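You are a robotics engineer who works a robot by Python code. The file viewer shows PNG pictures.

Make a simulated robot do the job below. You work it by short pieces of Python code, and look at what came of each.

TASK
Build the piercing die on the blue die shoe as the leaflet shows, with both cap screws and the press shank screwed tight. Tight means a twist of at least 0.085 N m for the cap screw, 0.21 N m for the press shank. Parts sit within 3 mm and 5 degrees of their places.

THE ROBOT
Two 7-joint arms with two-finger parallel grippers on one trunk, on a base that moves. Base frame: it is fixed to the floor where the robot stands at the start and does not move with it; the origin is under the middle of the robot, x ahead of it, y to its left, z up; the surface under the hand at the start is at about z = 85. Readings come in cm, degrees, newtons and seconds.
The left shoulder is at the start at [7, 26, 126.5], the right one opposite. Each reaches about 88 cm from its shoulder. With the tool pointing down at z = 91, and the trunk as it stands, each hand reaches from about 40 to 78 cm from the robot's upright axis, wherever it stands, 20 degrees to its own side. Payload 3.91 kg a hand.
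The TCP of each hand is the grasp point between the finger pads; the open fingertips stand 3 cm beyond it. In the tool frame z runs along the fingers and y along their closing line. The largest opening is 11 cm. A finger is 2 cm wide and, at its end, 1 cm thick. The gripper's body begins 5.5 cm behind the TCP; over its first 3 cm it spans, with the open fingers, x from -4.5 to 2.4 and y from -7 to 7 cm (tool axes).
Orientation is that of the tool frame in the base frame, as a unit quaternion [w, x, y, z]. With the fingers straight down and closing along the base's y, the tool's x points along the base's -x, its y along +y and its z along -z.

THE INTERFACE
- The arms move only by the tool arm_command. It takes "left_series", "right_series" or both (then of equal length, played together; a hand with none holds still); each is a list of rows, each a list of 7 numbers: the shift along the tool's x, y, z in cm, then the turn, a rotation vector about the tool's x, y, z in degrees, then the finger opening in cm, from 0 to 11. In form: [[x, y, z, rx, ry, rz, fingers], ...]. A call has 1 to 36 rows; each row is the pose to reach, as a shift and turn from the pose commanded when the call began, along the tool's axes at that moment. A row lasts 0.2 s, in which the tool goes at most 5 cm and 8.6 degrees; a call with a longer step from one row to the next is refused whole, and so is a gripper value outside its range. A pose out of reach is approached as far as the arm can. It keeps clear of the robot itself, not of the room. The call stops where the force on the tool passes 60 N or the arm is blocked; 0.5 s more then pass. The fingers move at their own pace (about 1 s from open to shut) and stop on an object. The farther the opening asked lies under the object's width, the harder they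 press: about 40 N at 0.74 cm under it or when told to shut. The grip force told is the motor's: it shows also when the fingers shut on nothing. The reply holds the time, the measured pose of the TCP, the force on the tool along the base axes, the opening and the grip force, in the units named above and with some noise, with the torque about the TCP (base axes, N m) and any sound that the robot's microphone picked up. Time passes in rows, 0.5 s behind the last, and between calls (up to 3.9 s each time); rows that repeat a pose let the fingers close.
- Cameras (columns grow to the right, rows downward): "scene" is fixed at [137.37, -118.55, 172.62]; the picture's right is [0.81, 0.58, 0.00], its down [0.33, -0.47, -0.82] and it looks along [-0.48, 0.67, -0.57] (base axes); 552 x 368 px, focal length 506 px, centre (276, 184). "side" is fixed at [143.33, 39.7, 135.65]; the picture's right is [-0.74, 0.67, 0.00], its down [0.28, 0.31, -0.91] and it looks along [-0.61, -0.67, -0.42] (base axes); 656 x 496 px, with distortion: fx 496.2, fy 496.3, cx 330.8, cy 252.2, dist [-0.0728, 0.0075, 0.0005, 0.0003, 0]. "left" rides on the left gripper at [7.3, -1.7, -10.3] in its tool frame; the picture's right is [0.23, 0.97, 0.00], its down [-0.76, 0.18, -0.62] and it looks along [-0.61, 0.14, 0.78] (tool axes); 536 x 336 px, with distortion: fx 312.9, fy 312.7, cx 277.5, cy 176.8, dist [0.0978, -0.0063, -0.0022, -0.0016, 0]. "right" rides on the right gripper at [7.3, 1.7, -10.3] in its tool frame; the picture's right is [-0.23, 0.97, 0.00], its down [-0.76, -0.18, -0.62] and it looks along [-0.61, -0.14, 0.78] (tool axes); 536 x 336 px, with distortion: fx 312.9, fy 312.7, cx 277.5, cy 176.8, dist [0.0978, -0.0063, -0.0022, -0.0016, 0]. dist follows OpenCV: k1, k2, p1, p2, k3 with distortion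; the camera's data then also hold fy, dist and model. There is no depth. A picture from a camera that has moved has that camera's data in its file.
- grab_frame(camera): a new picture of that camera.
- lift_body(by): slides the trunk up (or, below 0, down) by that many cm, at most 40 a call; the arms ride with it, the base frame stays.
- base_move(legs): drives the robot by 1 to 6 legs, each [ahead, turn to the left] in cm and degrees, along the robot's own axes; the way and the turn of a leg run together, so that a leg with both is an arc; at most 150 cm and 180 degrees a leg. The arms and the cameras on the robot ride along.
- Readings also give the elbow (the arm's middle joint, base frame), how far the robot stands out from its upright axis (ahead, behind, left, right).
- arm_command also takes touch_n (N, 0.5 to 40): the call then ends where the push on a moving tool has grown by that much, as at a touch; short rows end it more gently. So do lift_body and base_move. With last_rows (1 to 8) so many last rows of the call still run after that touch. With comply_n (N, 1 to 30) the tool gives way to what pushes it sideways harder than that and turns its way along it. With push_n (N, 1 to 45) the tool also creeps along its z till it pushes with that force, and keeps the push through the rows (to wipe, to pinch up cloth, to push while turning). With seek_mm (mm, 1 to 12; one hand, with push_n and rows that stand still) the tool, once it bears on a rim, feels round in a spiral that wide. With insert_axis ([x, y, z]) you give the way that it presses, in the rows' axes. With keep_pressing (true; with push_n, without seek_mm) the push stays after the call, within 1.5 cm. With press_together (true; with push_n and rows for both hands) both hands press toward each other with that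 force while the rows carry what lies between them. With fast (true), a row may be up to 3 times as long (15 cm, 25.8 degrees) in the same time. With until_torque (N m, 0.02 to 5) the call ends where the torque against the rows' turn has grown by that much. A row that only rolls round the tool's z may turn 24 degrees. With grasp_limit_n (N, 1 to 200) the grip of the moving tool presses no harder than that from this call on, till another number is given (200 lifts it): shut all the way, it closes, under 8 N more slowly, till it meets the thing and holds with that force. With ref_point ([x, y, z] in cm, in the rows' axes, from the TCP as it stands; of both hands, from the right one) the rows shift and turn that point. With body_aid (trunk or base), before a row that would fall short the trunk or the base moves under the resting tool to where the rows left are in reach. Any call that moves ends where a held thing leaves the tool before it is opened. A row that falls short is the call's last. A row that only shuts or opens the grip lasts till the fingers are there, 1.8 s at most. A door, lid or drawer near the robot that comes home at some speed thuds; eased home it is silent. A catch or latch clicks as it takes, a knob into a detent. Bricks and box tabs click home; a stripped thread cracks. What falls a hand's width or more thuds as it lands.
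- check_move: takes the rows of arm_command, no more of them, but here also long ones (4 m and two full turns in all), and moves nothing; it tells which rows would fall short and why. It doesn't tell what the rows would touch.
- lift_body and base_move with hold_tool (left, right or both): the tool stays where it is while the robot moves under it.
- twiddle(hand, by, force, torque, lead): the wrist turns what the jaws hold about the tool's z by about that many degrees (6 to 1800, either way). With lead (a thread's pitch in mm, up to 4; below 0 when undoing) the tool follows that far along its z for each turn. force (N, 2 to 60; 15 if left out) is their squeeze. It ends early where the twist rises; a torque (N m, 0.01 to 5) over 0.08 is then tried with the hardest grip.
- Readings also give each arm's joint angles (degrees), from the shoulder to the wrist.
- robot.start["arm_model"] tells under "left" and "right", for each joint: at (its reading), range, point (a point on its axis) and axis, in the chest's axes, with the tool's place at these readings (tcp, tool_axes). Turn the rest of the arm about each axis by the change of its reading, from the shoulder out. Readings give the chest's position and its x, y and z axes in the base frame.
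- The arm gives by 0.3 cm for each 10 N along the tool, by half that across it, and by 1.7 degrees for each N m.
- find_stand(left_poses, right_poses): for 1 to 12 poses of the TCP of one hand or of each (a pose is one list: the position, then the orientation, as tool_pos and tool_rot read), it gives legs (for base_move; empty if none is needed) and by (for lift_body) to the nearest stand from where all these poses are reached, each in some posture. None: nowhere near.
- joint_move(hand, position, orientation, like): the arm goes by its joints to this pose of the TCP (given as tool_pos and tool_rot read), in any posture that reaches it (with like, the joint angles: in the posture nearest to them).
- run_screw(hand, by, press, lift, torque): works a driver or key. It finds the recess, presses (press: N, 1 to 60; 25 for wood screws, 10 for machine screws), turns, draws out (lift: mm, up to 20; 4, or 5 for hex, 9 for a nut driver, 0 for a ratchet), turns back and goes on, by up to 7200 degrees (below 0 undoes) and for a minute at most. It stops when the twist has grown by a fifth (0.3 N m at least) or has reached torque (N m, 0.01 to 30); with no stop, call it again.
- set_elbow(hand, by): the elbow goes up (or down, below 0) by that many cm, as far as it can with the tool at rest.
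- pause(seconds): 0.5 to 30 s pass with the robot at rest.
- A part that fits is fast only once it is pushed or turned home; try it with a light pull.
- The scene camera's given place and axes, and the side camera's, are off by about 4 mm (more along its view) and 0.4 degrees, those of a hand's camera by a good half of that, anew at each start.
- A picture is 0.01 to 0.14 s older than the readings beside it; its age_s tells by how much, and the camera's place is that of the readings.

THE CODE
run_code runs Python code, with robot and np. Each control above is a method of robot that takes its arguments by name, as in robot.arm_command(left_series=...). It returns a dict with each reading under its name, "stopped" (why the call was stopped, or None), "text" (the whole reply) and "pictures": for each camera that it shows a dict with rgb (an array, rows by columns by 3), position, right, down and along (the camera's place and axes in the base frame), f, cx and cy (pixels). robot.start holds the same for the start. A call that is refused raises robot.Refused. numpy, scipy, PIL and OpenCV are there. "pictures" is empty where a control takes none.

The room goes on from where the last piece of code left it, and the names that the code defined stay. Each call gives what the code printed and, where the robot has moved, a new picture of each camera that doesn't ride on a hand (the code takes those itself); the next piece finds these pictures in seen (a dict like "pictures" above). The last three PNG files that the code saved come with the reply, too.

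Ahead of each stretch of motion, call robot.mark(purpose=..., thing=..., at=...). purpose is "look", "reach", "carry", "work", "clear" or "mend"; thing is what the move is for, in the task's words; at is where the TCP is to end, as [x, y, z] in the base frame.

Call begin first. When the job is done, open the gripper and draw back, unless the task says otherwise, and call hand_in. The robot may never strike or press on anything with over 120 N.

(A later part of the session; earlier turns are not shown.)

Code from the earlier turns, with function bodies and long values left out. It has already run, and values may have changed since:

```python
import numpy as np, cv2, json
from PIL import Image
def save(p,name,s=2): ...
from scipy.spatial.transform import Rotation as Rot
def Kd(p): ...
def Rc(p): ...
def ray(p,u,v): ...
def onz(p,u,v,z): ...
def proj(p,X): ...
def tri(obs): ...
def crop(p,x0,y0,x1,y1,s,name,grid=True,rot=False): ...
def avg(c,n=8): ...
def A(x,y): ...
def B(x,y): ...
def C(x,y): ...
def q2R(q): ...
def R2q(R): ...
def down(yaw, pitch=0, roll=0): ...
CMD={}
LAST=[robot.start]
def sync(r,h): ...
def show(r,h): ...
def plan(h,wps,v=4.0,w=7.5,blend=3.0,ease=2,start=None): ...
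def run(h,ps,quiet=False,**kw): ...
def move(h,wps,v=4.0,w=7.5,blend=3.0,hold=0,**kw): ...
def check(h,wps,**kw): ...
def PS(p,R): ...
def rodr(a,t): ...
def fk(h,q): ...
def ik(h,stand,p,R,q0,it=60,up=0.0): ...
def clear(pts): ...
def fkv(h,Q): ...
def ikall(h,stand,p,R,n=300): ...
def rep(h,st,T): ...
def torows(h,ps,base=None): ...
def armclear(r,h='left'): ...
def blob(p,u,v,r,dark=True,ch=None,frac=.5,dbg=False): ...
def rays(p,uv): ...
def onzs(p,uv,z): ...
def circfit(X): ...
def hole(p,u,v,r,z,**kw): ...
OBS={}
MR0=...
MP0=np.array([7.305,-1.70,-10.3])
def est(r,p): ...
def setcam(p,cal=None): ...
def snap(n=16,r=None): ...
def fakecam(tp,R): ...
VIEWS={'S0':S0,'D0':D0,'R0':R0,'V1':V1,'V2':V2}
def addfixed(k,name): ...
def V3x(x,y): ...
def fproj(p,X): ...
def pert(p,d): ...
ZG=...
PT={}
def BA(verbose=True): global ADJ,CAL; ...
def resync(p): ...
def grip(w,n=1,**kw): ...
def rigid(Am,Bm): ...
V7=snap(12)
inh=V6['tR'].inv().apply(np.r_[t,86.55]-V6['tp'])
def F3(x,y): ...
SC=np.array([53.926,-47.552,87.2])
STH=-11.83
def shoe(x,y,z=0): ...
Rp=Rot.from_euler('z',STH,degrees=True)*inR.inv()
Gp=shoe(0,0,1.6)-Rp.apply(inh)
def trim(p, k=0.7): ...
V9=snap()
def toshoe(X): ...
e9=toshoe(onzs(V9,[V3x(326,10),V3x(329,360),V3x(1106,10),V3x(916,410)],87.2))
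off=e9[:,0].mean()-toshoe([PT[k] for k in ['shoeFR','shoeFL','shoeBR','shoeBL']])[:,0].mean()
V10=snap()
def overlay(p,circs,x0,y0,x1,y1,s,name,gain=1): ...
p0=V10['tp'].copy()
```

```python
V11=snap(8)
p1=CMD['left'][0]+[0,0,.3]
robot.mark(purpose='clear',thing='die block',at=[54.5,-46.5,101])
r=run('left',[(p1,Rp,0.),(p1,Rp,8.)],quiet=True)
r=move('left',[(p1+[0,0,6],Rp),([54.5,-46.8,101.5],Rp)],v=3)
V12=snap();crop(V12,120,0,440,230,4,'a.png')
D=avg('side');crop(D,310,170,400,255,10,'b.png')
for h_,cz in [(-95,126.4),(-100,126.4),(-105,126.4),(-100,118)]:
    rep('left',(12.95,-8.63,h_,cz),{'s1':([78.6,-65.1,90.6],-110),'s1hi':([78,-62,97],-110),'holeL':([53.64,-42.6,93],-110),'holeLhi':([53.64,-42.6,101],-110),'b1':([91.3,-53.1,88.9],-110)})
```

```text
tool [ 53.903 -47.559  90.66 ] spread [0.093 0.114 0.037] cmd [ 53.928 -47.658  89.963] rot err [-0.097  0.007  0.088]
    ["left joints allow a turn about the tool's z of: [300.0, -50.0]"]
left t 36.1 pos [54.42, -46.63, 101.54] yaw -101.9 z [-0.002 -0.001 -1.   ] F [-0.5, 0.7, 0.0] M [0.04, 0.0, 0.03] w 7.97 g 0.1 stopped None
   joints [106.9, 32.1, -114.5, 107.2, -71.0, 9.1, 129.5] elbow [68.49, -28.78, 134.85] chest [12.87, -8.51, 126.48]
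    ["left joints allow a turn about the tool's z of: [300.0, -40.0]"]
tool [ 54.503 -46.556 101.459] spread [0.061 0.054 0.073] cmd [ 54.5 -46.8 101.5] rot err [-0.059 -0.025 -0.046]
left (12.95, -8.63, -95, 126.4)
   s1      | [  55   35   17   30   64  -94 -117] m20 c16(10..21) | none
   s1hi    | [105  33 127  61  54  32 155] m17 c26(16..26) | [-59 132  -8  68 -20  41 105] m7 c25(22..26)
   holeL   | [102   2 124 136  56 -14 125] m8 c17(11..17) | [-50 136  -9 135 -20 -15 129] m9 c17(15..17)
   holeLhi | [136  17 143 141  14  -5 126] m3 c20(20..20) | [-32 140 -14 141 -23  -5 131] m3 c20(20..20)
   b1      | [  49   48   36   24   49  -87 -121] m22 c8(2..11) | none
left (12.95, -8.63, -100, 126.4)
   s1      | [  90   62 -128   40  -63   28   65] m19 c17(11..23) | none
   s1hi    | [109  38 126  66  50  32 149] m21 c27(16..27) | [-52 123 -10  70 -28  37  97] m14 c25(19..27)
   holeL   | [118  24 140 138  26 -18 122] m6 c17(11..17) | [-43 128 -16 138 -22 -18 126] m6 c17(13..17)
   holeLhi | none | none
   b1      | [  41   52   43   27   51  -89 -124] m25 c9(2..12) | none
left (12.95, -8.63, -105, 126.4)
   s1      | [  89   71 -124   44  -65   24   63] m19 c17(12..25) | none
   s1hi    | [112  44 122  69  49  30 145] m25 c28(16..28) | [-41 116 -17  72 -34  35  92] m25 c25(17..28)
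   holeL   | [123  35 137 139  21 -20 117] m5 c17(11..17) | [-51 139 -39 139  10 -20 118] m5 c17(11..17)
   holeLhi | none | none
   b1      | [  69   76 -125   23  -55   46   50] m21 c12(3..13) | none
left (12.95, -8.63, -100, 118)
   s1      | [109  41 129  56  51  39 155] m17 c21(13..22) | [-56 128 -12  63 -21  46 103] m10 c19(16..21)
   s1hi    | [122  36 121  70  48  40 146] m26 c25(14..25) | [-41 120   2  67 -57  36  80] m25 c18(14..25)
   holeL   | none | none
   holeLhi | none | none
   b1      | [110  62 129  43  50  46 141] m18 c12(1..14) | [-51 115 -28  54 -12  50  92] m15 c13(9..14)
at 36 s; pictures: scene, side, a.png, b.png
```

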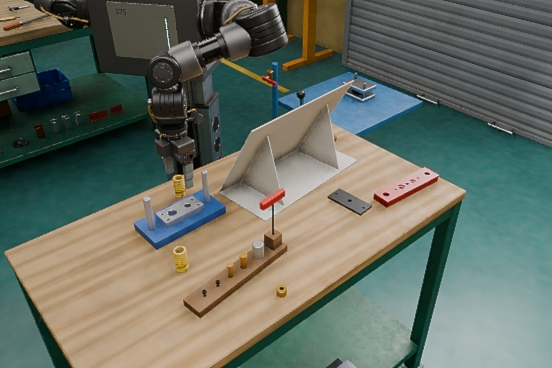

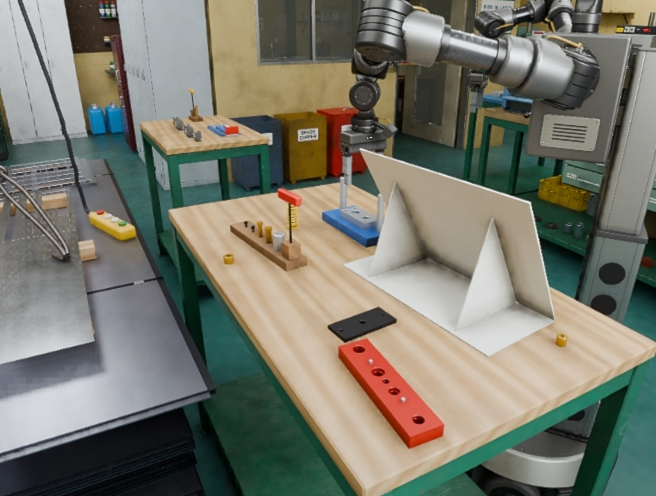

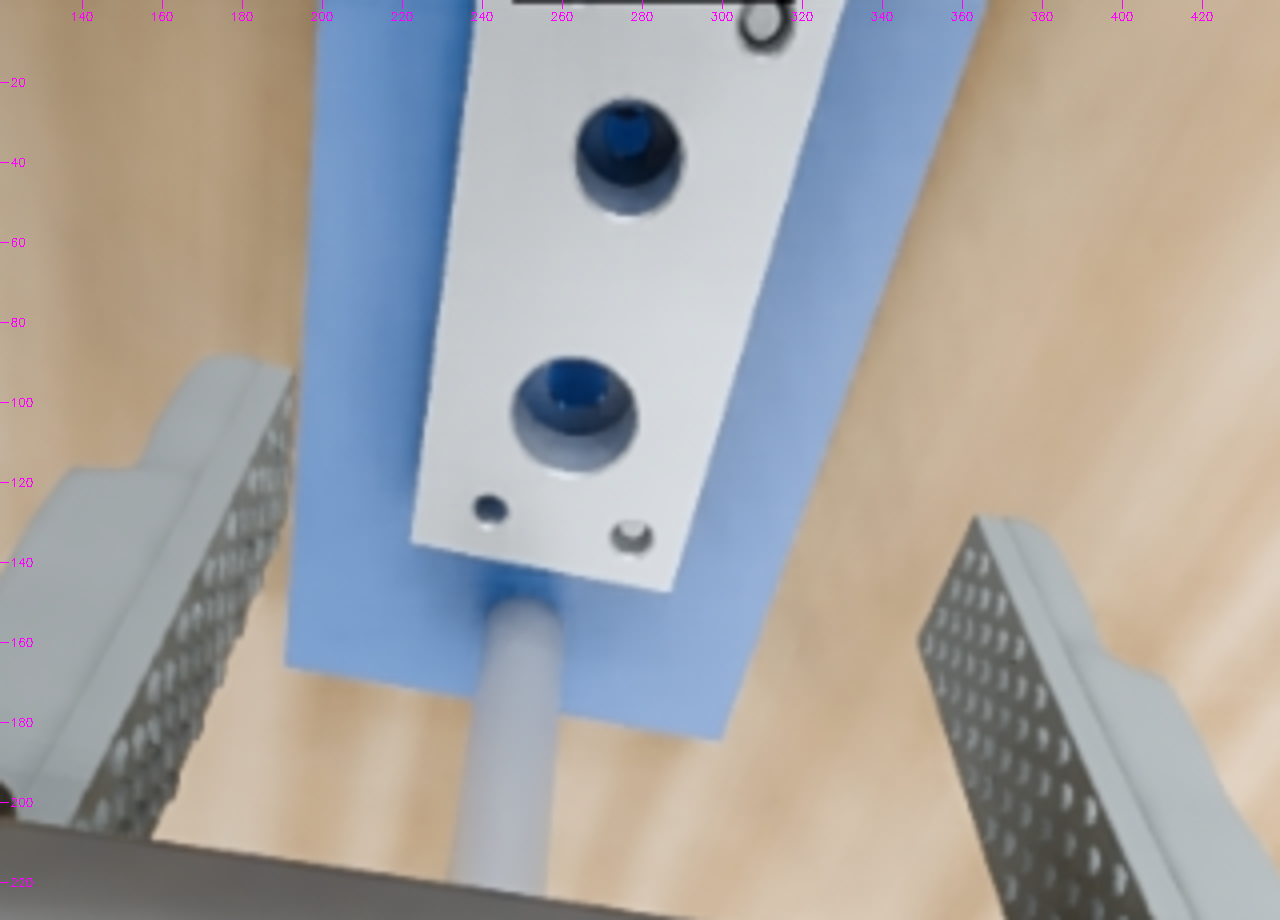

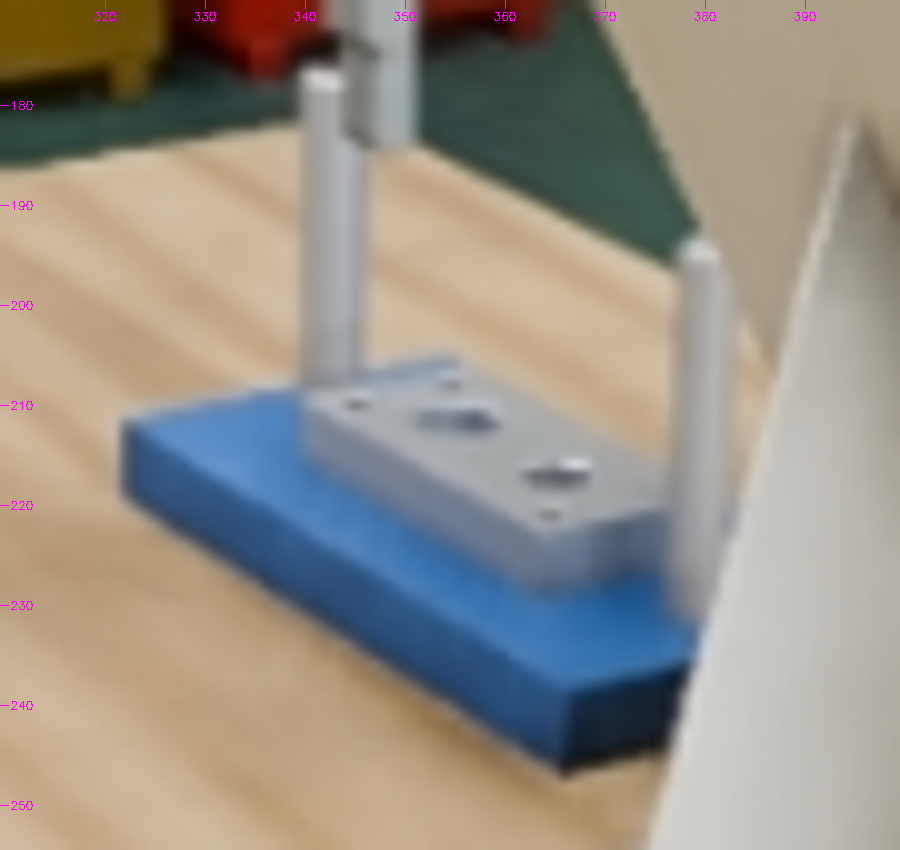

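```python
def F4(x,y): return np.array([120+x/4-.5,y/4-.5])
VIEWS['V12']=V12
for k,(u,v,r) in {'Bsm':(276.5,38.5,13),'Bbig':(263,103,14.5),'Bh2':(242,126.7,3.7)}.items():
    px,X,d,sd=hole(V12,u,v,r,88.85,frac=.75);print(k,px,toshoe(X),'d %.2f sd %.3f'%(d,sd))
print(toshoe(onzs(V12,[F4(286,665),F4(722,741)],87.2)),toshoe(onzs(V12,[F4(411,542),F4(671,592)],88.85)))
OBS['V12','shoeFR']=F4(286,665);OBS['V12','shoeBR']=F4(722,741)
trim(V12,.7)
Rs=down(-105)
robot.mark(purpose='reach',thing='cap screw',at=[71,-56,101])
r=move('left',[([62,-50,102],Rs,5.),([71,-56,101],Rs,5.)],v=3.5)
V13=snap(8);crop(V13,120,0,500,260,3,'a.png')
r=robot.base_move(legs=[[0,-31]],hold_tool='left');LAST[0]=r;show(r,'left');print(r['robot x, y, heading'],armclear(r))
V14=snap(16);crop(V14,120,0,500,260,3,'b.png')
```

```text
Bsm [276.782  39.208] [[0.066 2.445 1.65 ]] d 1.88 sd 0.016
Bbig [263.231 103.603] [[ 0.061 -2.346  1.65 ]] d 2.47 sd 0.023
Bh2 [242.148 126.811] [[-1.239 -4.748  1.65 ]] d 0.73 sd 0.020
[[ -5.364 -11.037   0.   ]
 [  5.575 -11.052   0.   ]] [[-2.743 -5.894  1.65 ]
 [ 2.889 -5.894  1.65 ]]
left t 38.1 pos [70.97, -56.14, 101.03] yaw -105.1 z [-0.002  0.006 -1.   ] F [-1.1, -0.3, -0.6] M [0.0, 0.04, -0.01] w 4.95 g 0.0 stopped None
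   joints [102.7, 22.9, -128.0, 54.0, -69.5, 28.7, 84.9] elbow [64.51, -32.78, 132.6] chest [12.78, -8.65, 126.63]
    ["left joints allow a turn about the tool's z of: [270.0, -90.0]"]
tool [ 70.891 -56.194 100.986] spread [0.063 0.04  0.074] cmd [ 71. -56. 101.] rot err [ 0.222  0.027 -0.084]
left t 45.0 pos [71.2, -56.02, 101.08] yaw -105.3 z [ 0.003  0.002 -1.   ] F [0.0, -0.1, -0.4] M [-0.03, 0.02, 0.04] w 4.95 g 0.1 stopped stopped in leg 1: the robot was blocked (the scanner: something stands in the base's way); the commanded pose is now the measured one
   joints [116.4, 67.0, -129.1, 85.1, -76.5, 11.0, 91.9] elbow [72.3, -32.75, 132.41] chest [12.77, -8.63, 126.68]
[12.94, -8.36, -91.3] 19.90556980930137
tool [ 71.09  -56.057 101.057] spread [0.087 0.049 0.05 ] cmd [ 71. -56. 101.] rot err [ 0.163 -0.263 -0.341]
at 45 s; pictures: scene, side, a.png, b.png
```

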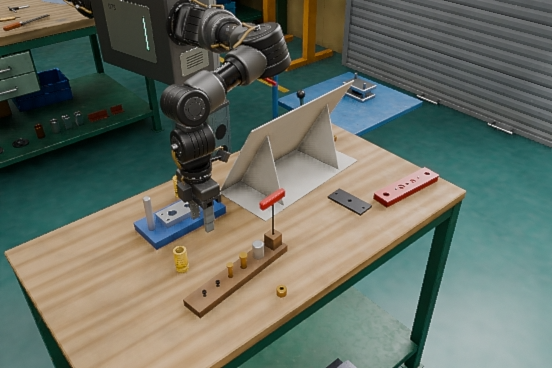

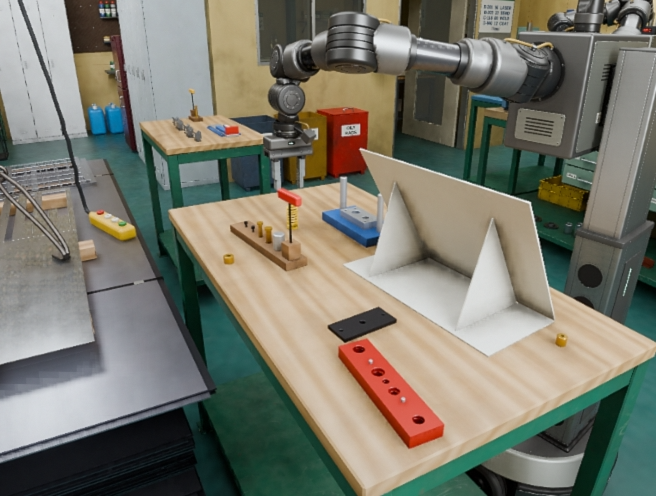

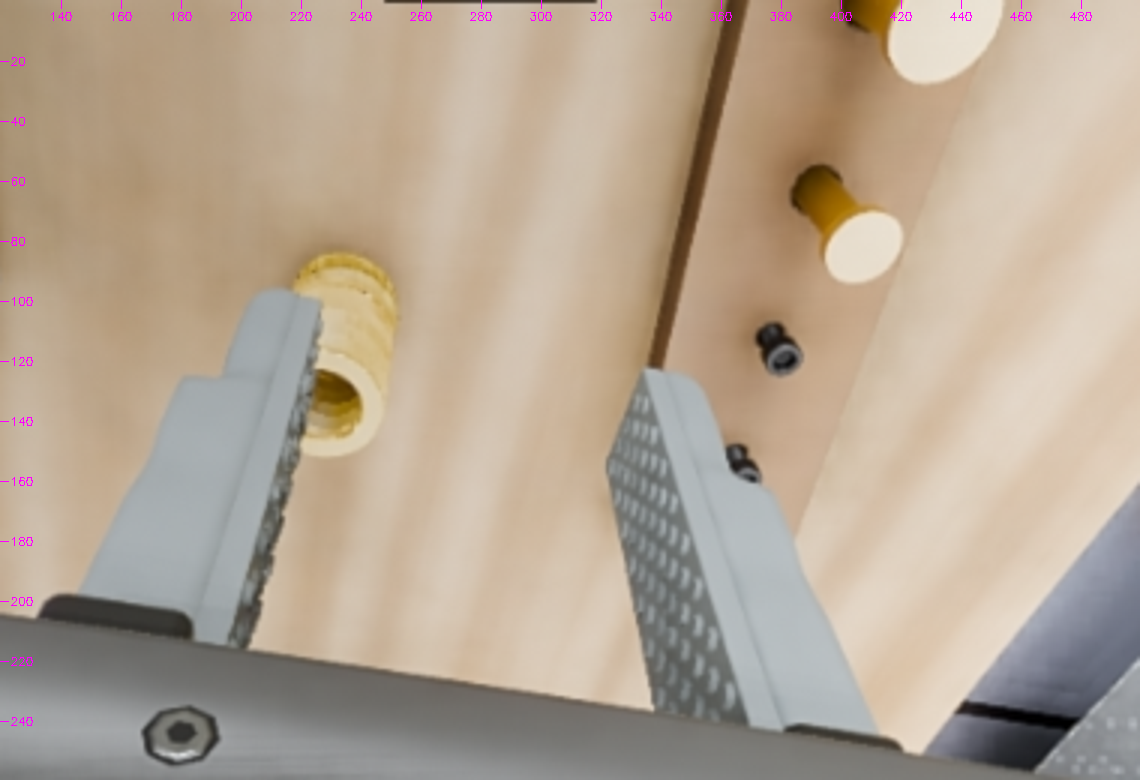

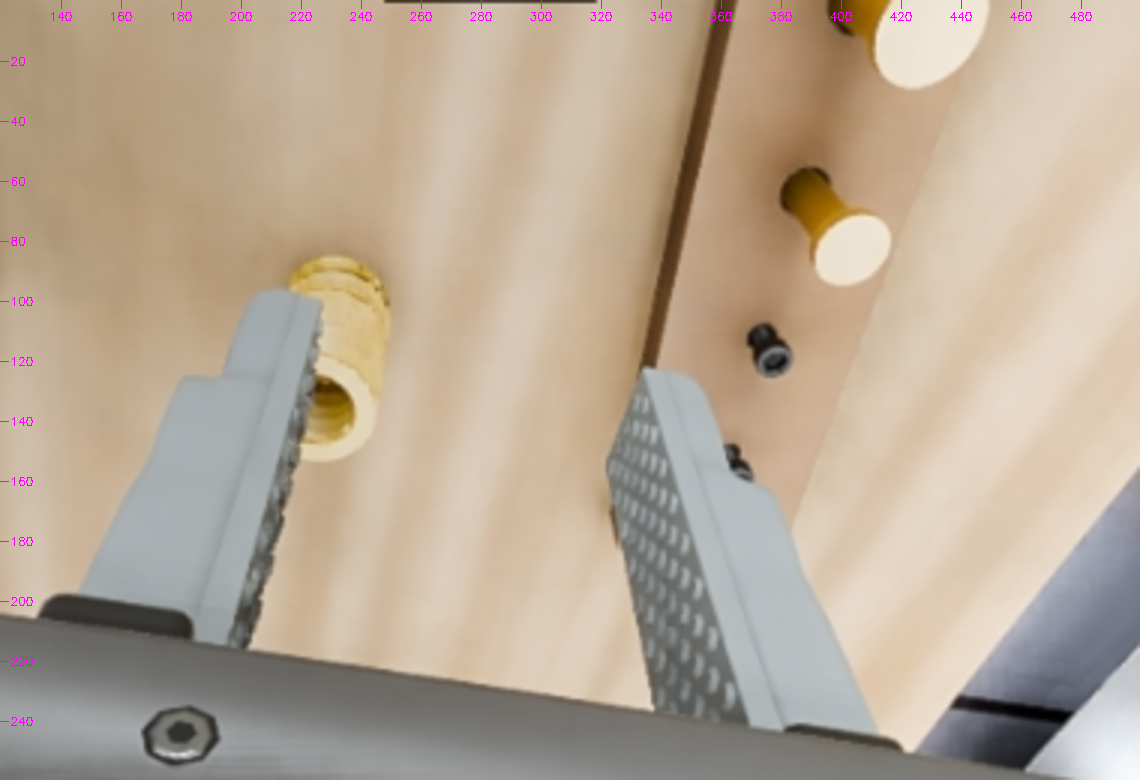

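```python
print(LAST[0]['text'])
for cz in [126.6,122,119]:
    rep('left',(12.8,-8.6,-91.3,cz),{'s1':([78.6,-65.1,90.6],-110),'s2':([79.1,-61.1,90.6],-110),'s1hi':([78.6,-65,96],-110),'holeL':([53.64,-42.6,93],-110),'holeLhi':([53.64,-42.6,97],-110),'keyL':([53.64,-42.6,105],-110),'keyR':([51.7,-52,105],-110),'key':([81.2,-42.6,101],-97),'keyup':([81.2,-42.6,108],-97)})
D=avg('side');crop(D,470,380,656,496,6,'a.png')
```

```text
clock: 45.0
left_tool_pos: [71.2, -56.02, 101.08]
left_tool_rot: [0.0, 0.795, 0.607, 0.002]
left_force: [0.0, -0.1, -0.4]
left_moment: [-0.03, 0.02, 0.04]
left_width: 4.95
left_grip_force: 0.1
left_joint angles: [116.4, 67.0, -129.1, 85.1, -76.5, 11.0, 91.9]
left_elbow: [72.3, -32.75, 132.41]
right_tool_pos: [-39.09, -44.65, 110.47]
right_tool_rot: [0.0, 0.715, 0.699, 0.001]
right_force: [0.0, 0.4, 0.7]
right_moment: [-0.06, -0.02, 0.02]
right_width: 11.01
right_grip_force: 0.1
right_joint angles: [-17.0, 118.9, 10.7, 119.7, -68.7, 19.8, 130.7]
right_elbow: [-46.19, -22.49, 143.88]
trunk travel left (down, up): [-77.6, 16.4]
robot x, y, heading: [12.94, -8.36, -91.3]
stands out: [51.0, 28.4, 67.1, 67.1]
chest position: [12.77, -8.63, 126.68]
chest axes: [[-0.0212, -0.9998, -0.0001], [0.9998, -0.0212, 0.0], [0.0, -0.0001, 1.0]]
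stops so far: 1
stopped in leg 1: the robot was blocked (the scanner: something stands in the base's way); the commanded pose is now the measured one
left (12.8, -8.6, -91.3, 126.6)
   s1      | [  59   31   17   26   57  -90 -110] m24 c16(10..18) | none
   s2      | [  91   54 -129   44  -62   27   68] m18 c15(7..21) | none
   s1hi    | [  63   33    5   26   68 -100 -119] m15 c16(11..23) | none
   holeL   | [108   1 133 133  45 -13 130] m11 c17(11..17) | [-53 133   5 133 -32 -13 131] m11 c17(16..17)
   holeLhi | [117   2 134 136  39  -8 128] m8 c18(15..18) | [-44 138  -2 136 -28  -8 132] m8 c18(17..18)
   keyL    | [137   4 138 139  24   4 128] m5 c22(21..22) | [-27 140  -4 139 -32   4 134] m5 c22(21..22)
   keyR    | [124 -11 129 123  47  13 145] m12 c28(22..28) | [-47 128  36 123 -62  12 133] m19 c27(22..28)
   key     | [122  33 117  95  43  23 133] m30 c18(18..18) | [-12 113 -23  93 -53  20  92] m31 c18(18..18)
   keyup   | [134  30 113  96  39  32 131] m34 c22(22..22) | [ -6 120 -25  94 -57  27  92] m27 c22(22..22)
left (12.8, -8.6, -91.3, 122)
   s1      | [  63   32    8   26   67  -98 -118] m17 c15(9..19) | none
   s2      | [101  32 132  55  52  34 156] m15 c20(11..21) | none
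   s1hi    | [  96   42 -138   22  -76   42   55] m8 c18(10..22) | none
   holeL   | [120   4 137 137  34  -7 128] m7 c17(11..17) | [-43 137  -1 137 -29  -8 132] m7 c17(13..17)
   holeLhi | [129   4 137 138  29  -2 128] m6 c18(14..18) | [-34 132   4 139 -41  -1 134] m5 c18(14..18)
   keyL    | [146   1 137 139  22  12 128] m5 c22(20..22) | [-18 132   7 140 -49  14 136] m4 c22(20..22)
   keyR    | [133 -10 131 124  43  20 145] m13 c28(20..28) | [-39 130  34 123 -63  18 133] m17 c26(20..28)
   key     | [121  29 107  94  55  25 138] m29 c18(18..18) | [-11 121 -28  95 -48  27  95] m26 c18(17..18)
   keyup   | [131  26 102  94  55  34 138] m29 c22(22..22) | [ -4 124 -24  93 -60  32  90] m23 c22(21..22)
left (12.8, -8.6, -91.3, 119)
   s1      | [  93   42 -137   21  -73   42   56] m10 c15(9..19) | none
   s2      | [105  31 130  57  54  35 157] m15 c20(10..20) | [-62 136  -7  65 -17  44 106] m4 c18(16..20)
   s1hi    | [109  33 136  47  53  49 161] m11 c20(10..21) | [-61 142 -14  58  -7  54 115] m5 c21(19..21)
   holeL   | [129   7 141 138  26  -3 128] m6 c17(10..17) | [-36 138  -3 138 -30  -3 133] m6 c17(11..17)
   holeLhi | [136   4 138 139  26   3 128] m5 c18(15..18) | [-28 139  -3 139 -33   3 134] m5 c18(14..18)
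   keyL    | [154   3 141 139  15  18 129] m5 c22(19..22) | [-12 137   3 139 -46  20 135] m5 c22(19..22)
   keyR    | [135 -12 127 123  46  25 146] m11 c28(20..28) | [-35 130  36 122 -66  23 132] m17 c24(20..28)
   key     | [124  27 103  94  57  28 138] m27 c18(18..18) | [ -5 119 -24  94 -59  27  91] m25 c18(16..18)
   keyup   | [138  25 105  94  47  40 135] m32 c22(22..22) | [ -3 127 -23  91 -62  36  88] m20 c22(20..22)
at 45 s; pictures: a.png
```

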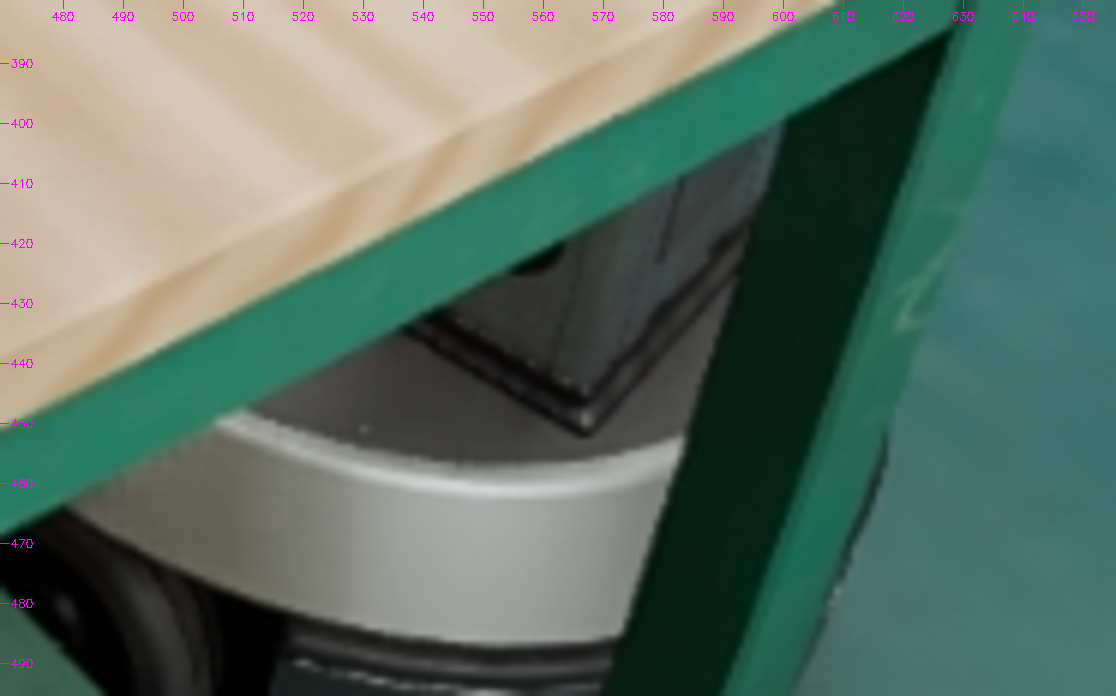

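```python
for nm,p,a,b in [('V13',V13,(407.3,82),(381,119.5)),('V14',V14,(403.7,83),(377.3,120))]:
    VIEWS[nm]=p
    px,X,d,sd=hole(p,*a,12,90.57,dark=False,ch=[0,0,1],frac=.5);print(nm,'pS',px,X,d,sd);OBS[nm,'pS']=px
crop(V13,360,100,400,140,20,'a.png');crop(V14,360,100,400,140,20,'b.png')
sync(LAST[0],'left');resync(V14)
c=check('left',[([79.1,-61.1,101],Rs),([79.1,-61.1,90.6],Rs)])
c=check('left',[([78.6,-65.1,101],Rs),([78.6,-65.1,96.6],Rs)])
c=check('left',[([78.6,-65.1,101],Rs),([78.6,-65.1,90.6],Rs)])
c=check('left',[([78.6,-65.1,106],Rs),([78.6,-65.1,100.6],Rs)])
```

```text
V13 pS [407.623  82.505] [ 79.658 -57.286  90.57 ] 1.5893303357303556 0.007968342734657782
V14 pS [403.869  83.425] [ 79.719 -57.296  90.57 ] 1.5902432706760523 0.00856262751108832
every row is in reach
every row is in reach
every row is in reach
every row is in reach
at 45 s; pictures: scene, side, a.png, b.png
```

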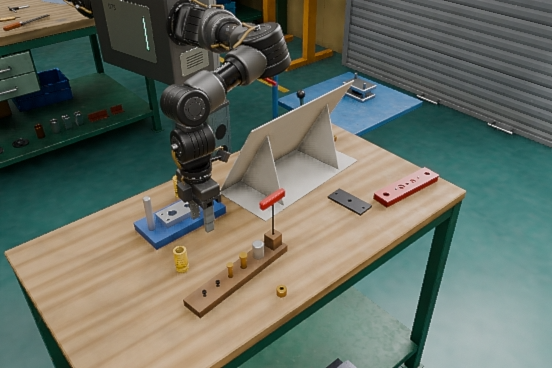

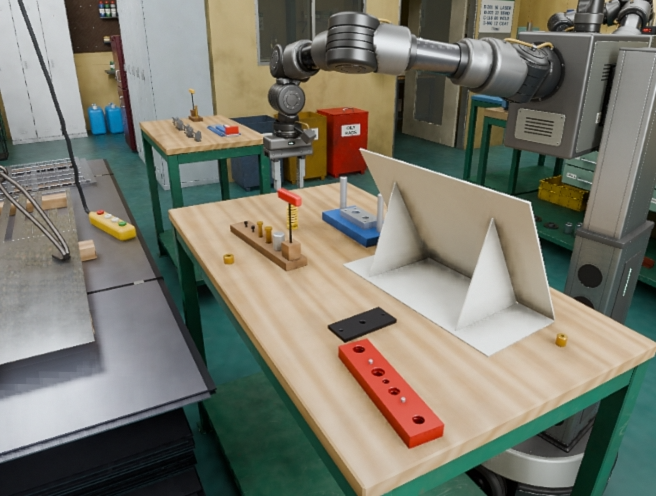

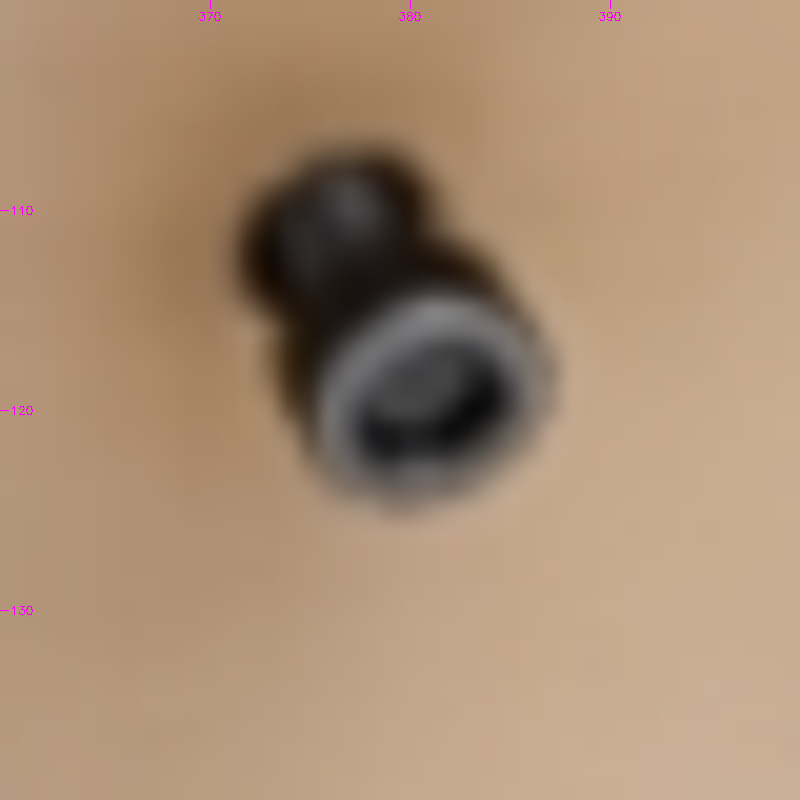

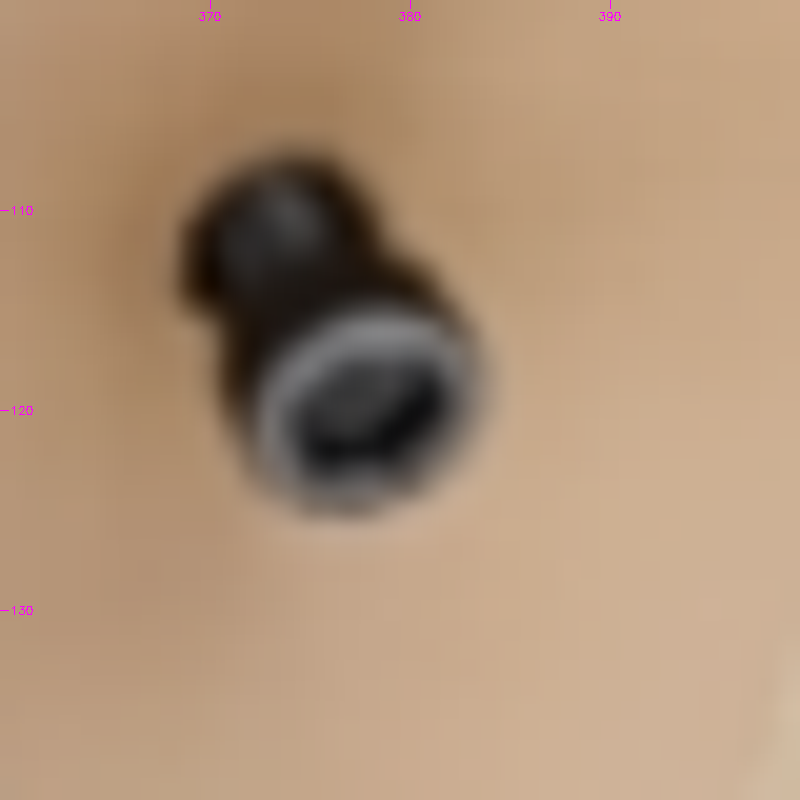

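```python
OBS['V13','s2']=np.array([380.9,119.6]);OBS['V14','s2']=np.array([377.7,120.1])
BA(False);print({k:PT[k] for k in ['s1','s2','pS']})
S2=PT['s2'].copy()
robot.mark(purpose='reach',thing='cap screw',at=[S2[0],S2[1],95])
r=move('left',[([S2[0],S2[1],97.5],Rs,3.),([S2[0],S2[1],94.8],Rs,3.)],v=3,hold=1);print(armclear(r))
V15=snap(16);overlay(V15,[(PT['s2'],.85),(PT['s1'],.85)],220,40,340,190,7,'a.png')
```

```text
cal [ 0.115 -0.106 -0.051  0.101  0.226  0.408] sd [0.058 0.041 0.078 0.167 0.12  0.092] tip [0.968 2.983 0.004 0.033] cost 30.585384006899552 135
{'s1': array([ 78.669, -65.154,  88.212]), 's2': array([ 79.192, -61.179,  88.248]), 'pS': array([ 79.647, -57.209,  90.622])}
left t 46.9 pos [79.18, -61.16, 94.77] yaw -104.9 z [-0.002  0.003 -1.   ] F [0.3, 0.3, -0.2] M [-0.03, -0.02, 0.02] w 2.97 g 0.1 stopped None
   joints [95.7, 54.6, -127.6, 44.9, -67.9, 25.2, 70.5] elbow [67.7, -40.87, 127.09] chest [12.95, -8.59, 126.78]
    ["left joints allow a turn about the tool's z of: [250.0, -120.0]", 'stops so far: 1']
16.735315360522645
tool [ 79.204 -61.233  94.691] spread [0.038 0.059 0.059] cmd [ 79.192 -61.179  94.8  ] rot err [0.122 0.163 0.247]
at 47 s; pictures: scene, side, a.png
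```

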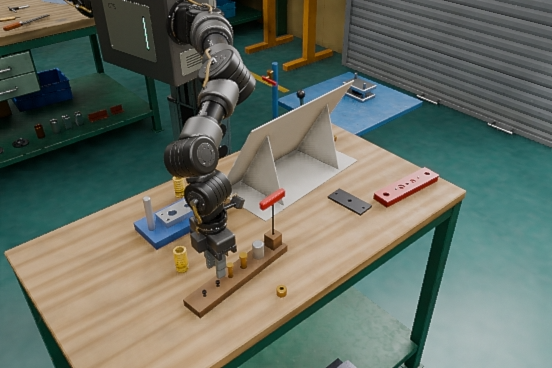

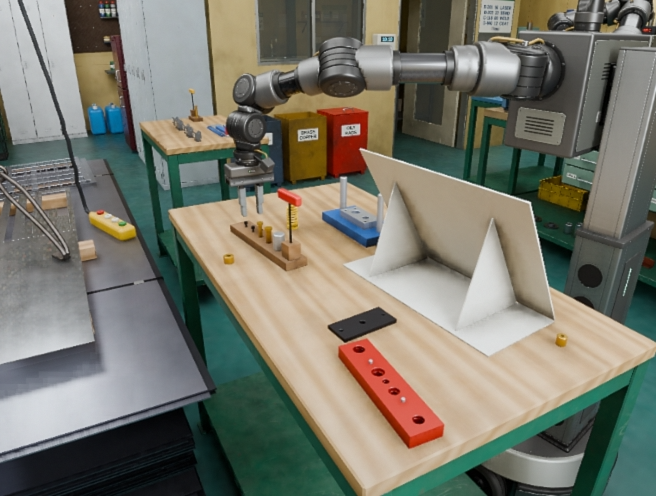

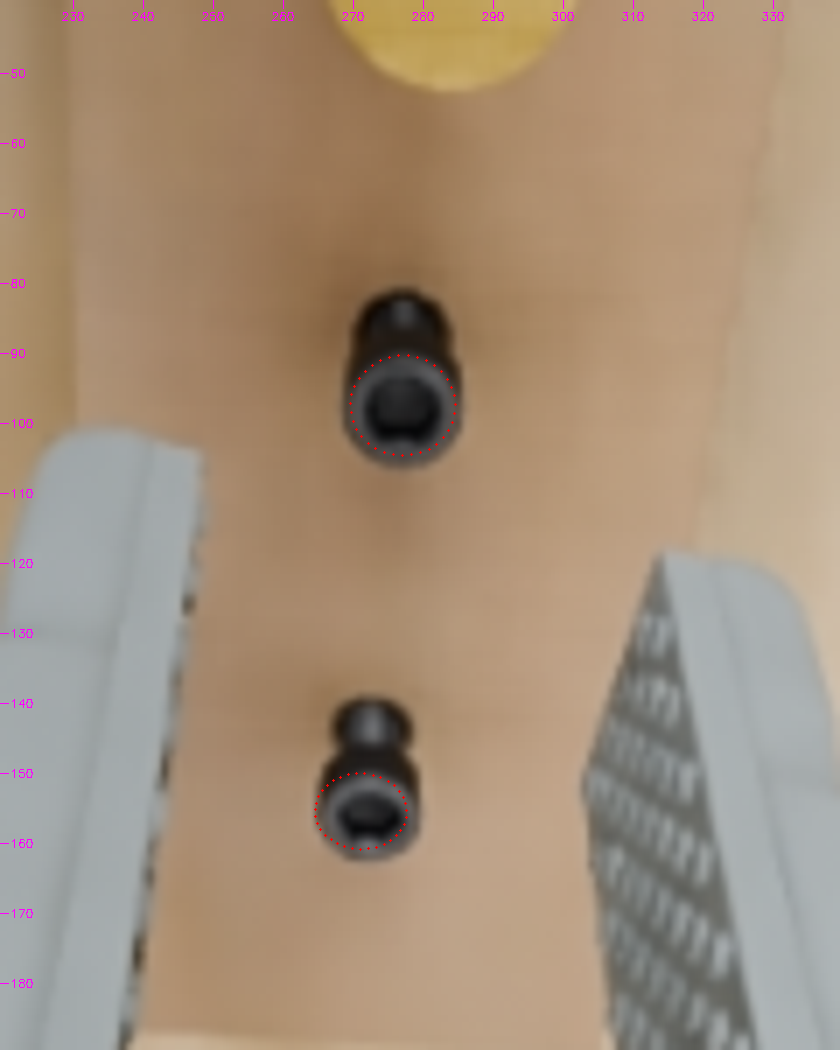

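```python
VIEWS['V15']=V15;OBS['V15','s2']=np.array([277.1,98.2]);OBS['V15','s1']=np.array([272.3,156.2]);ZG.append(['s1','s2'])
BA(False);print({k:PT[k] for k in ['s1','s2','pS']})
S2=onz(V15,277.1,98.2,PT['s2'][2]);print(S2)
trim(V15,1.)
G=S2+[0,0,2.98-.58]
robot.mark(purpose='reach',thing='cap screw',at=G.tolist())
r=move('left',[(G+[0,0,2],Rs),(G,Rs)],v=.8,blend=.5,touch_n=5)
V16=snap(12);overlay(V16,[(S2,.97)],220,80,340,190,7,'a.png')
```

```text
cal [ 0.134 -0.11  -0.057  0.055  0.221  0.413] sd [0.054 0.039 0.078 0.154 0.113 0.09 ] tip [0.969 2.985 0.005 0.039] cost 31.92238909573705 141
{'s1': array([ 78.732, -65.179,  88.24 ]), 's2': array([ 79.192, -61.199,  88.243]), 'pS': array([ 79.643, -57.21 ,  90.642])}
[ 79.192 -61.218  88.243]
left t 49.1 pos [79.18, -61.21, 90.67] yaw -105.4 z [ 0.005 -0.004 -1.   ] F [0.6, -0.1, 0.1] M [0.03, -0.02, 0.01] w 2.97 g 0.1 stopped None
   joints [89.5, 54.0, -125.8, 43.2, -63.0, 25.0, 71.4] elbow [67.55, -40.73, 124.86] chest [12.96, -8.61, 126.78]
    ["left joints allow a turn about the tool's z of: [250.0, -130.0]", 'stops so far: 1']
tool [ 79.206 -61.169  90.608] spread [0.107 0.033 0.044] cmd [ 79.192 -61.218  90.643] rot err [-0.12  -0.203 -0.287]
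at 49 s; pictures: scene, side, a.png
```

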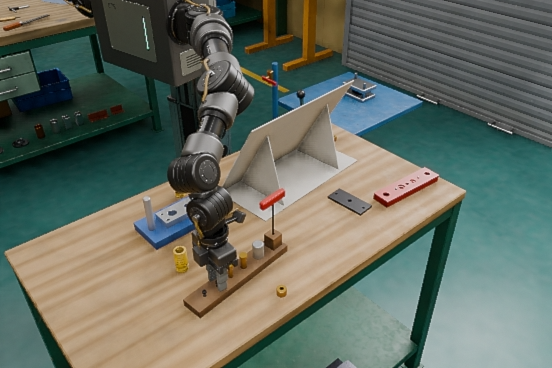

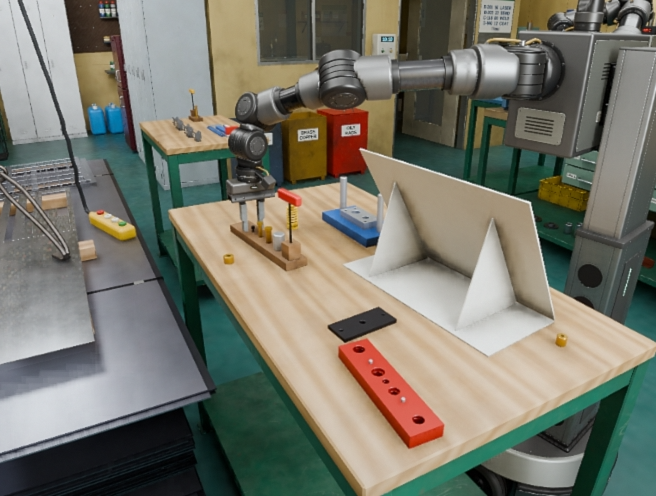

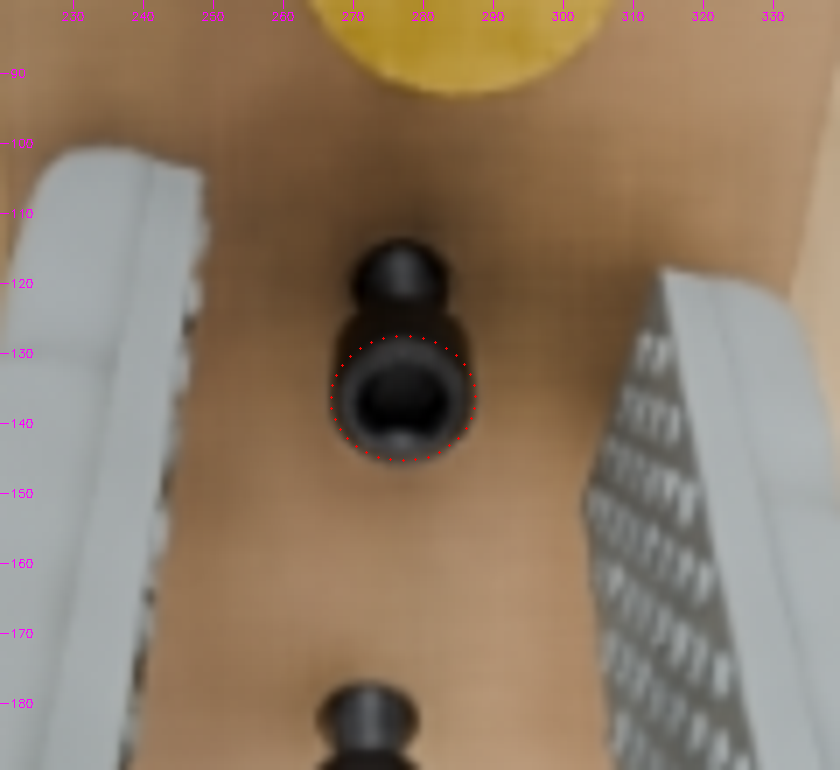

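```python
def est(r,p):
    R1=Rot.from_matrix(Rc(p)@MR0.T); M=np.array(r['chest axes']).T; f=fk('left',r['left_joint angles'])
    R=Rot.concatenate([R1,q2R(r['left_tool_rot']),Rot.from_matrix(M@f[1])]).mean()
    a=np.array(r['left_tool_pos']); b=np.array(p['position'])-R1.apply(MP0); c=M@f[0]+np.array(r['chest position'])
    return (a+b+c)/3,R,np.array([a,b,c])
def trim(p,k=.7,kr=.4):
    CMD['left'][0]=CMD['left'][0]+k*(p['tp']-CMD['left'][0])
    CMD['left'][1]=Rot.from_rotvec(kr*(p['tR']*CMD['left'][1].inv()).as_rotvec())*CMD['left'][1]
r=grip(0.)
V17=snap(8)
robot.mark(purpose='carry',thing='cap screw',at=(G+[0,0,6.5]).tolist())
r=move('left',[(G+[0,0,2],Rs)],v=.6,touch_n=10,quiet=True)
if not r['stopped']:
    r=move('left',[(G+[0,0,6.5],Rs)],v=2.5)
V18=snap(16);overlay(V17,[],230,80,330,180,8,'a.png');overlay(V18,[],230,80,330,180,8,'b.png')
D=avg('side');crop(D,225,180,285,250,12,'c.png')
```

```text
left t 49.9 pos [79.17, -61.23, 90.66] yaw -105.4 z [ 0.005 -0.004 -1.   ] F [0.2, 0.6, 1.0] M [0.01, 0.04, 0.04] w 0.89 g 39.4 stopped None
   joints [89.4, 53.9, -125.8, 43.1, -63.0, 25.1, 71.4] elbow [67.18, -41.08, 124.7] chest [12.96, -8.61, 126.78]
    ["left joints allow a turn about the tool's z of: [250.0, -130.0]", 'stops so far: 1']
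tool [ 79.183 -61.188  90.586] spread [0.089 0.034 0.054] cmd [ 79.192 -61.218  90.643] rot err [-0.135 -0.245 -0.33 ]
    ["left joints allow a turn about the tool's z of: [250.0, -120.0]", 'stops so far: 1']
left t 53.1 pos [79.11, -61.13, 97.17] yaw -105.3 z [ 0.005 -0.004 -1.   ] F [-0.4, 0.8, -0.3] M [0.01, 0.04, 0.01] w 0.89 g 39.6 stopped None
   joints [99.1, 56.0, -125.8, 47.0, -71.9, 22.5, 68.9] elbow [68.26, -39.79, 128.54] chest [12.96, -8.61, 126.78]
    ["left joints allow a turn about the tool's z of: [250.0, -110.0]", 'stops so far: 1']
tool [ 79.145 -61.169  97.099] spread [0.031 0.033 0.058] cmd [ 79.192 -61.218  97.143] rot err [-0.155 -0.258 -0.354]
at 53 s; pictures: scene, side, a.png, b.png, c.png
```

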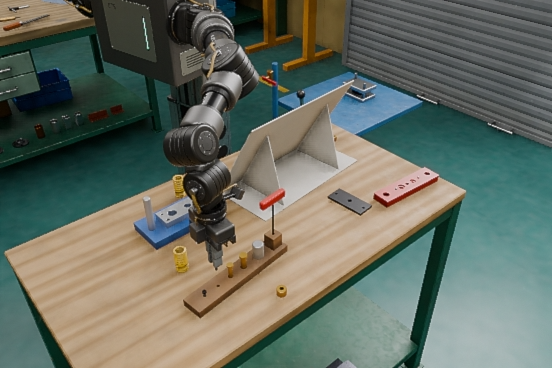

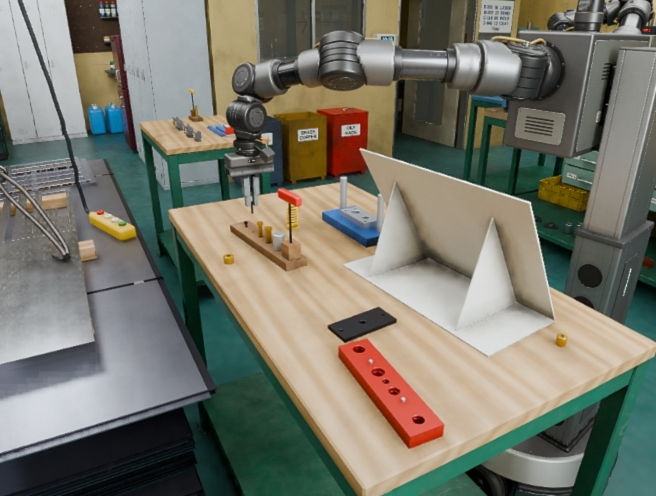

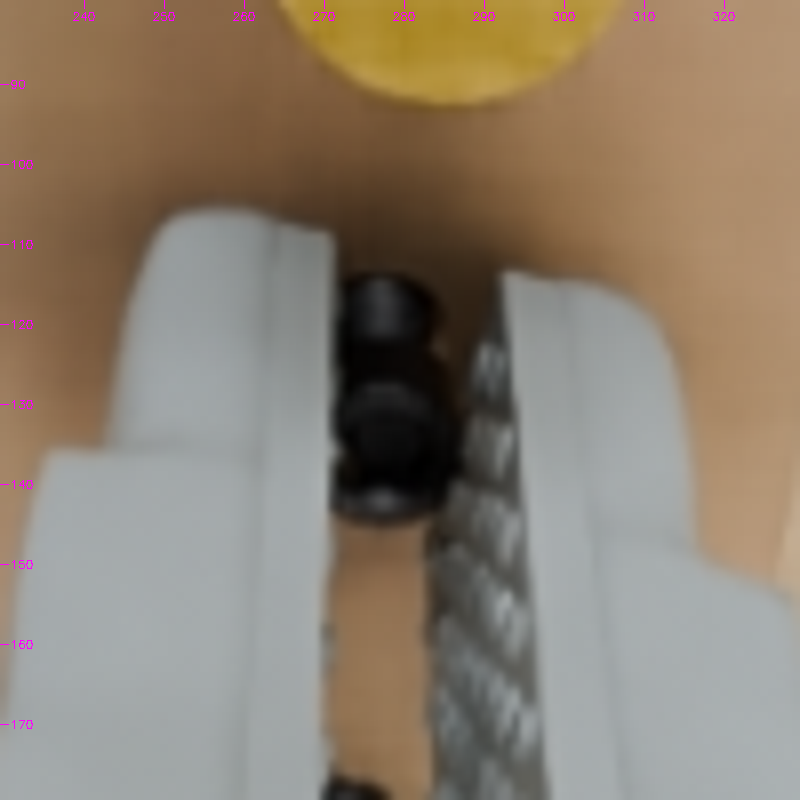

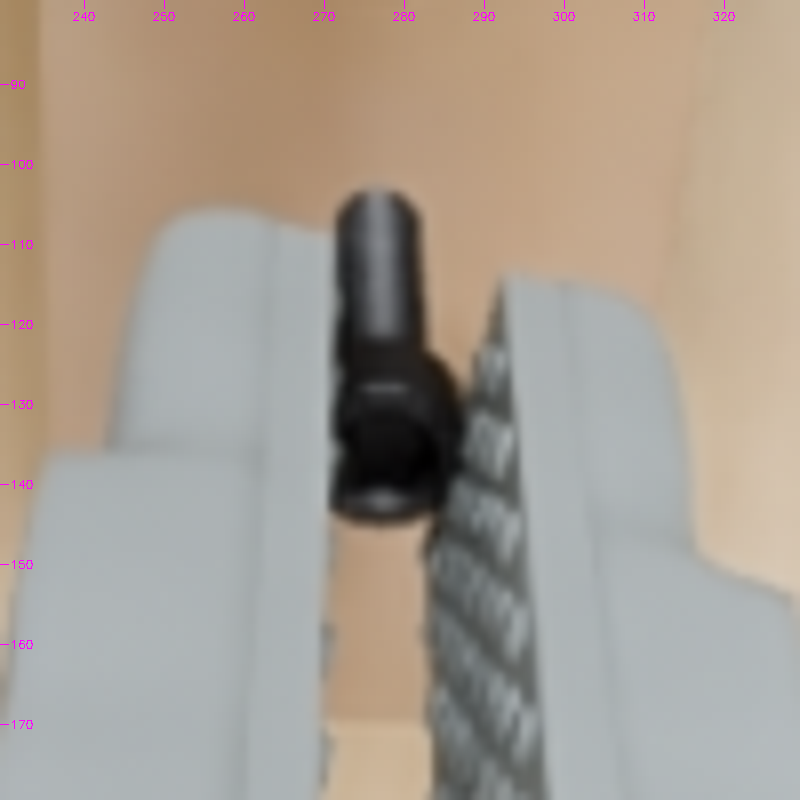

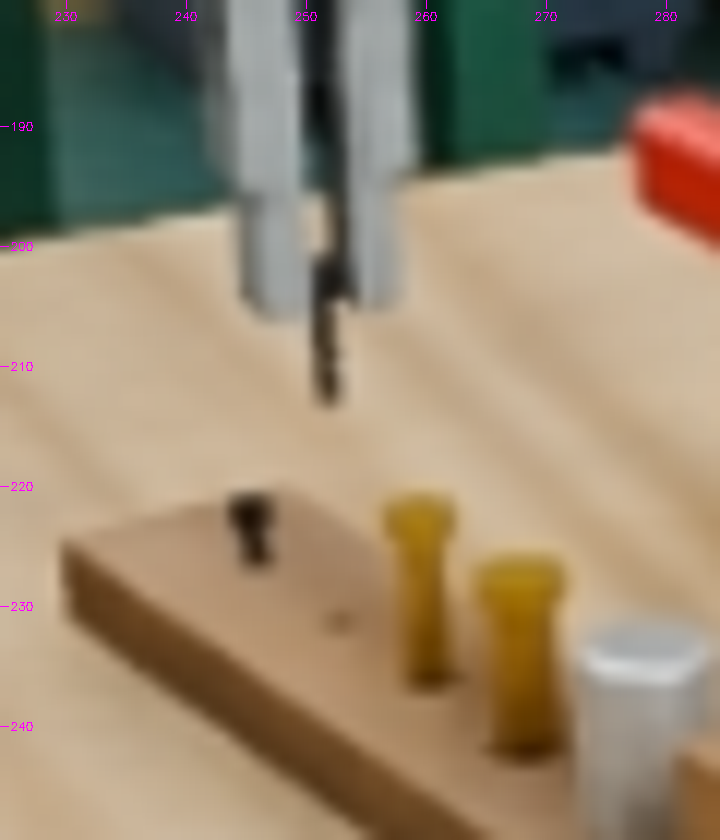

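```python
f0=fakecam([0,0,0],Rot.identity())
hd=onz(f0,277.1,136.3,2.37);print('head',hd)
for z in [4.8,5.0,5.2,5.4,5.6]: print(z,onz(f0,276.9,107.8,z))
print('side',tri([(ADJ['D0'],251.8,212.7)]+[(V18,276.9,107.8)]),V18['tp'])
trim(V18,.8,.9)
Rh=down(-102)
HR=shoe(-1.3,-4.79,1.62);HL=shoe(-1.3,4.79,1.62)
T=HR+[0,0,2+5.1]
wps=[([70,-57,98],down(-104)),([58,-53.3,97.5],Rh),(T,Rh)]
c=check('left',wps)
robot.mark(purpose='carry',thing='cap screw',at=T.tolist())
r=move('left',wps,v=3.5,blend=4,hold=1);print(armclear(r))
V19=snap(16);overlay(V19,[(HR,.7),(shoe(0,-2.39,1.62),2.45),(shoe(1.7,-4.79,1.62),.84)],230,20,360,150,8,'a.png')
```

```text
head [-0.036 -0.014  2.37 ]
4.8 [ 0.213 -0.065  4.8  ]
5.0 [ 0.118 -0.042  5.   ]
5.2 [ 0.023 -0.019  5.2  ]
5.4 [-0.073  0.004  5.4  ]
5.6 [-0.168  0.027  5.6  ]
side (array([ 79.152, -61.144,  91.915]), [0.006, 0.006]) [ 79.145 -61.169  97.099]
every row is in reach
left t 55.8 pos [51.53, -51.84, 96.01] yaw -102.0 z [-0.004 -0.001 -1.   ] F [-0.2, -0.6, -0.2] M [-0.03, 0.0, 0.04] w 0.89 g 40.3 stopped None
   joints [100.5, 59.6, -114.8, 118.6, -73.4, -2.7, 136.6] elbow [69.46, -38.12, 129.27] chest [12.93, -8.54, 126.73]
    ["left joints allow a turn about the tool's z of: [310.0, -30.0]", 'stops so far: 1']
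17.676121480221102
tool [ 51.588 -51.866  95.912] spread [0.073 0.023 0.106] cmd [ 51.672 -51.974  95.92 ] rot err [-0.057  0.246 -0.059]
at 56 s; pictures: scene, side, a.png
```

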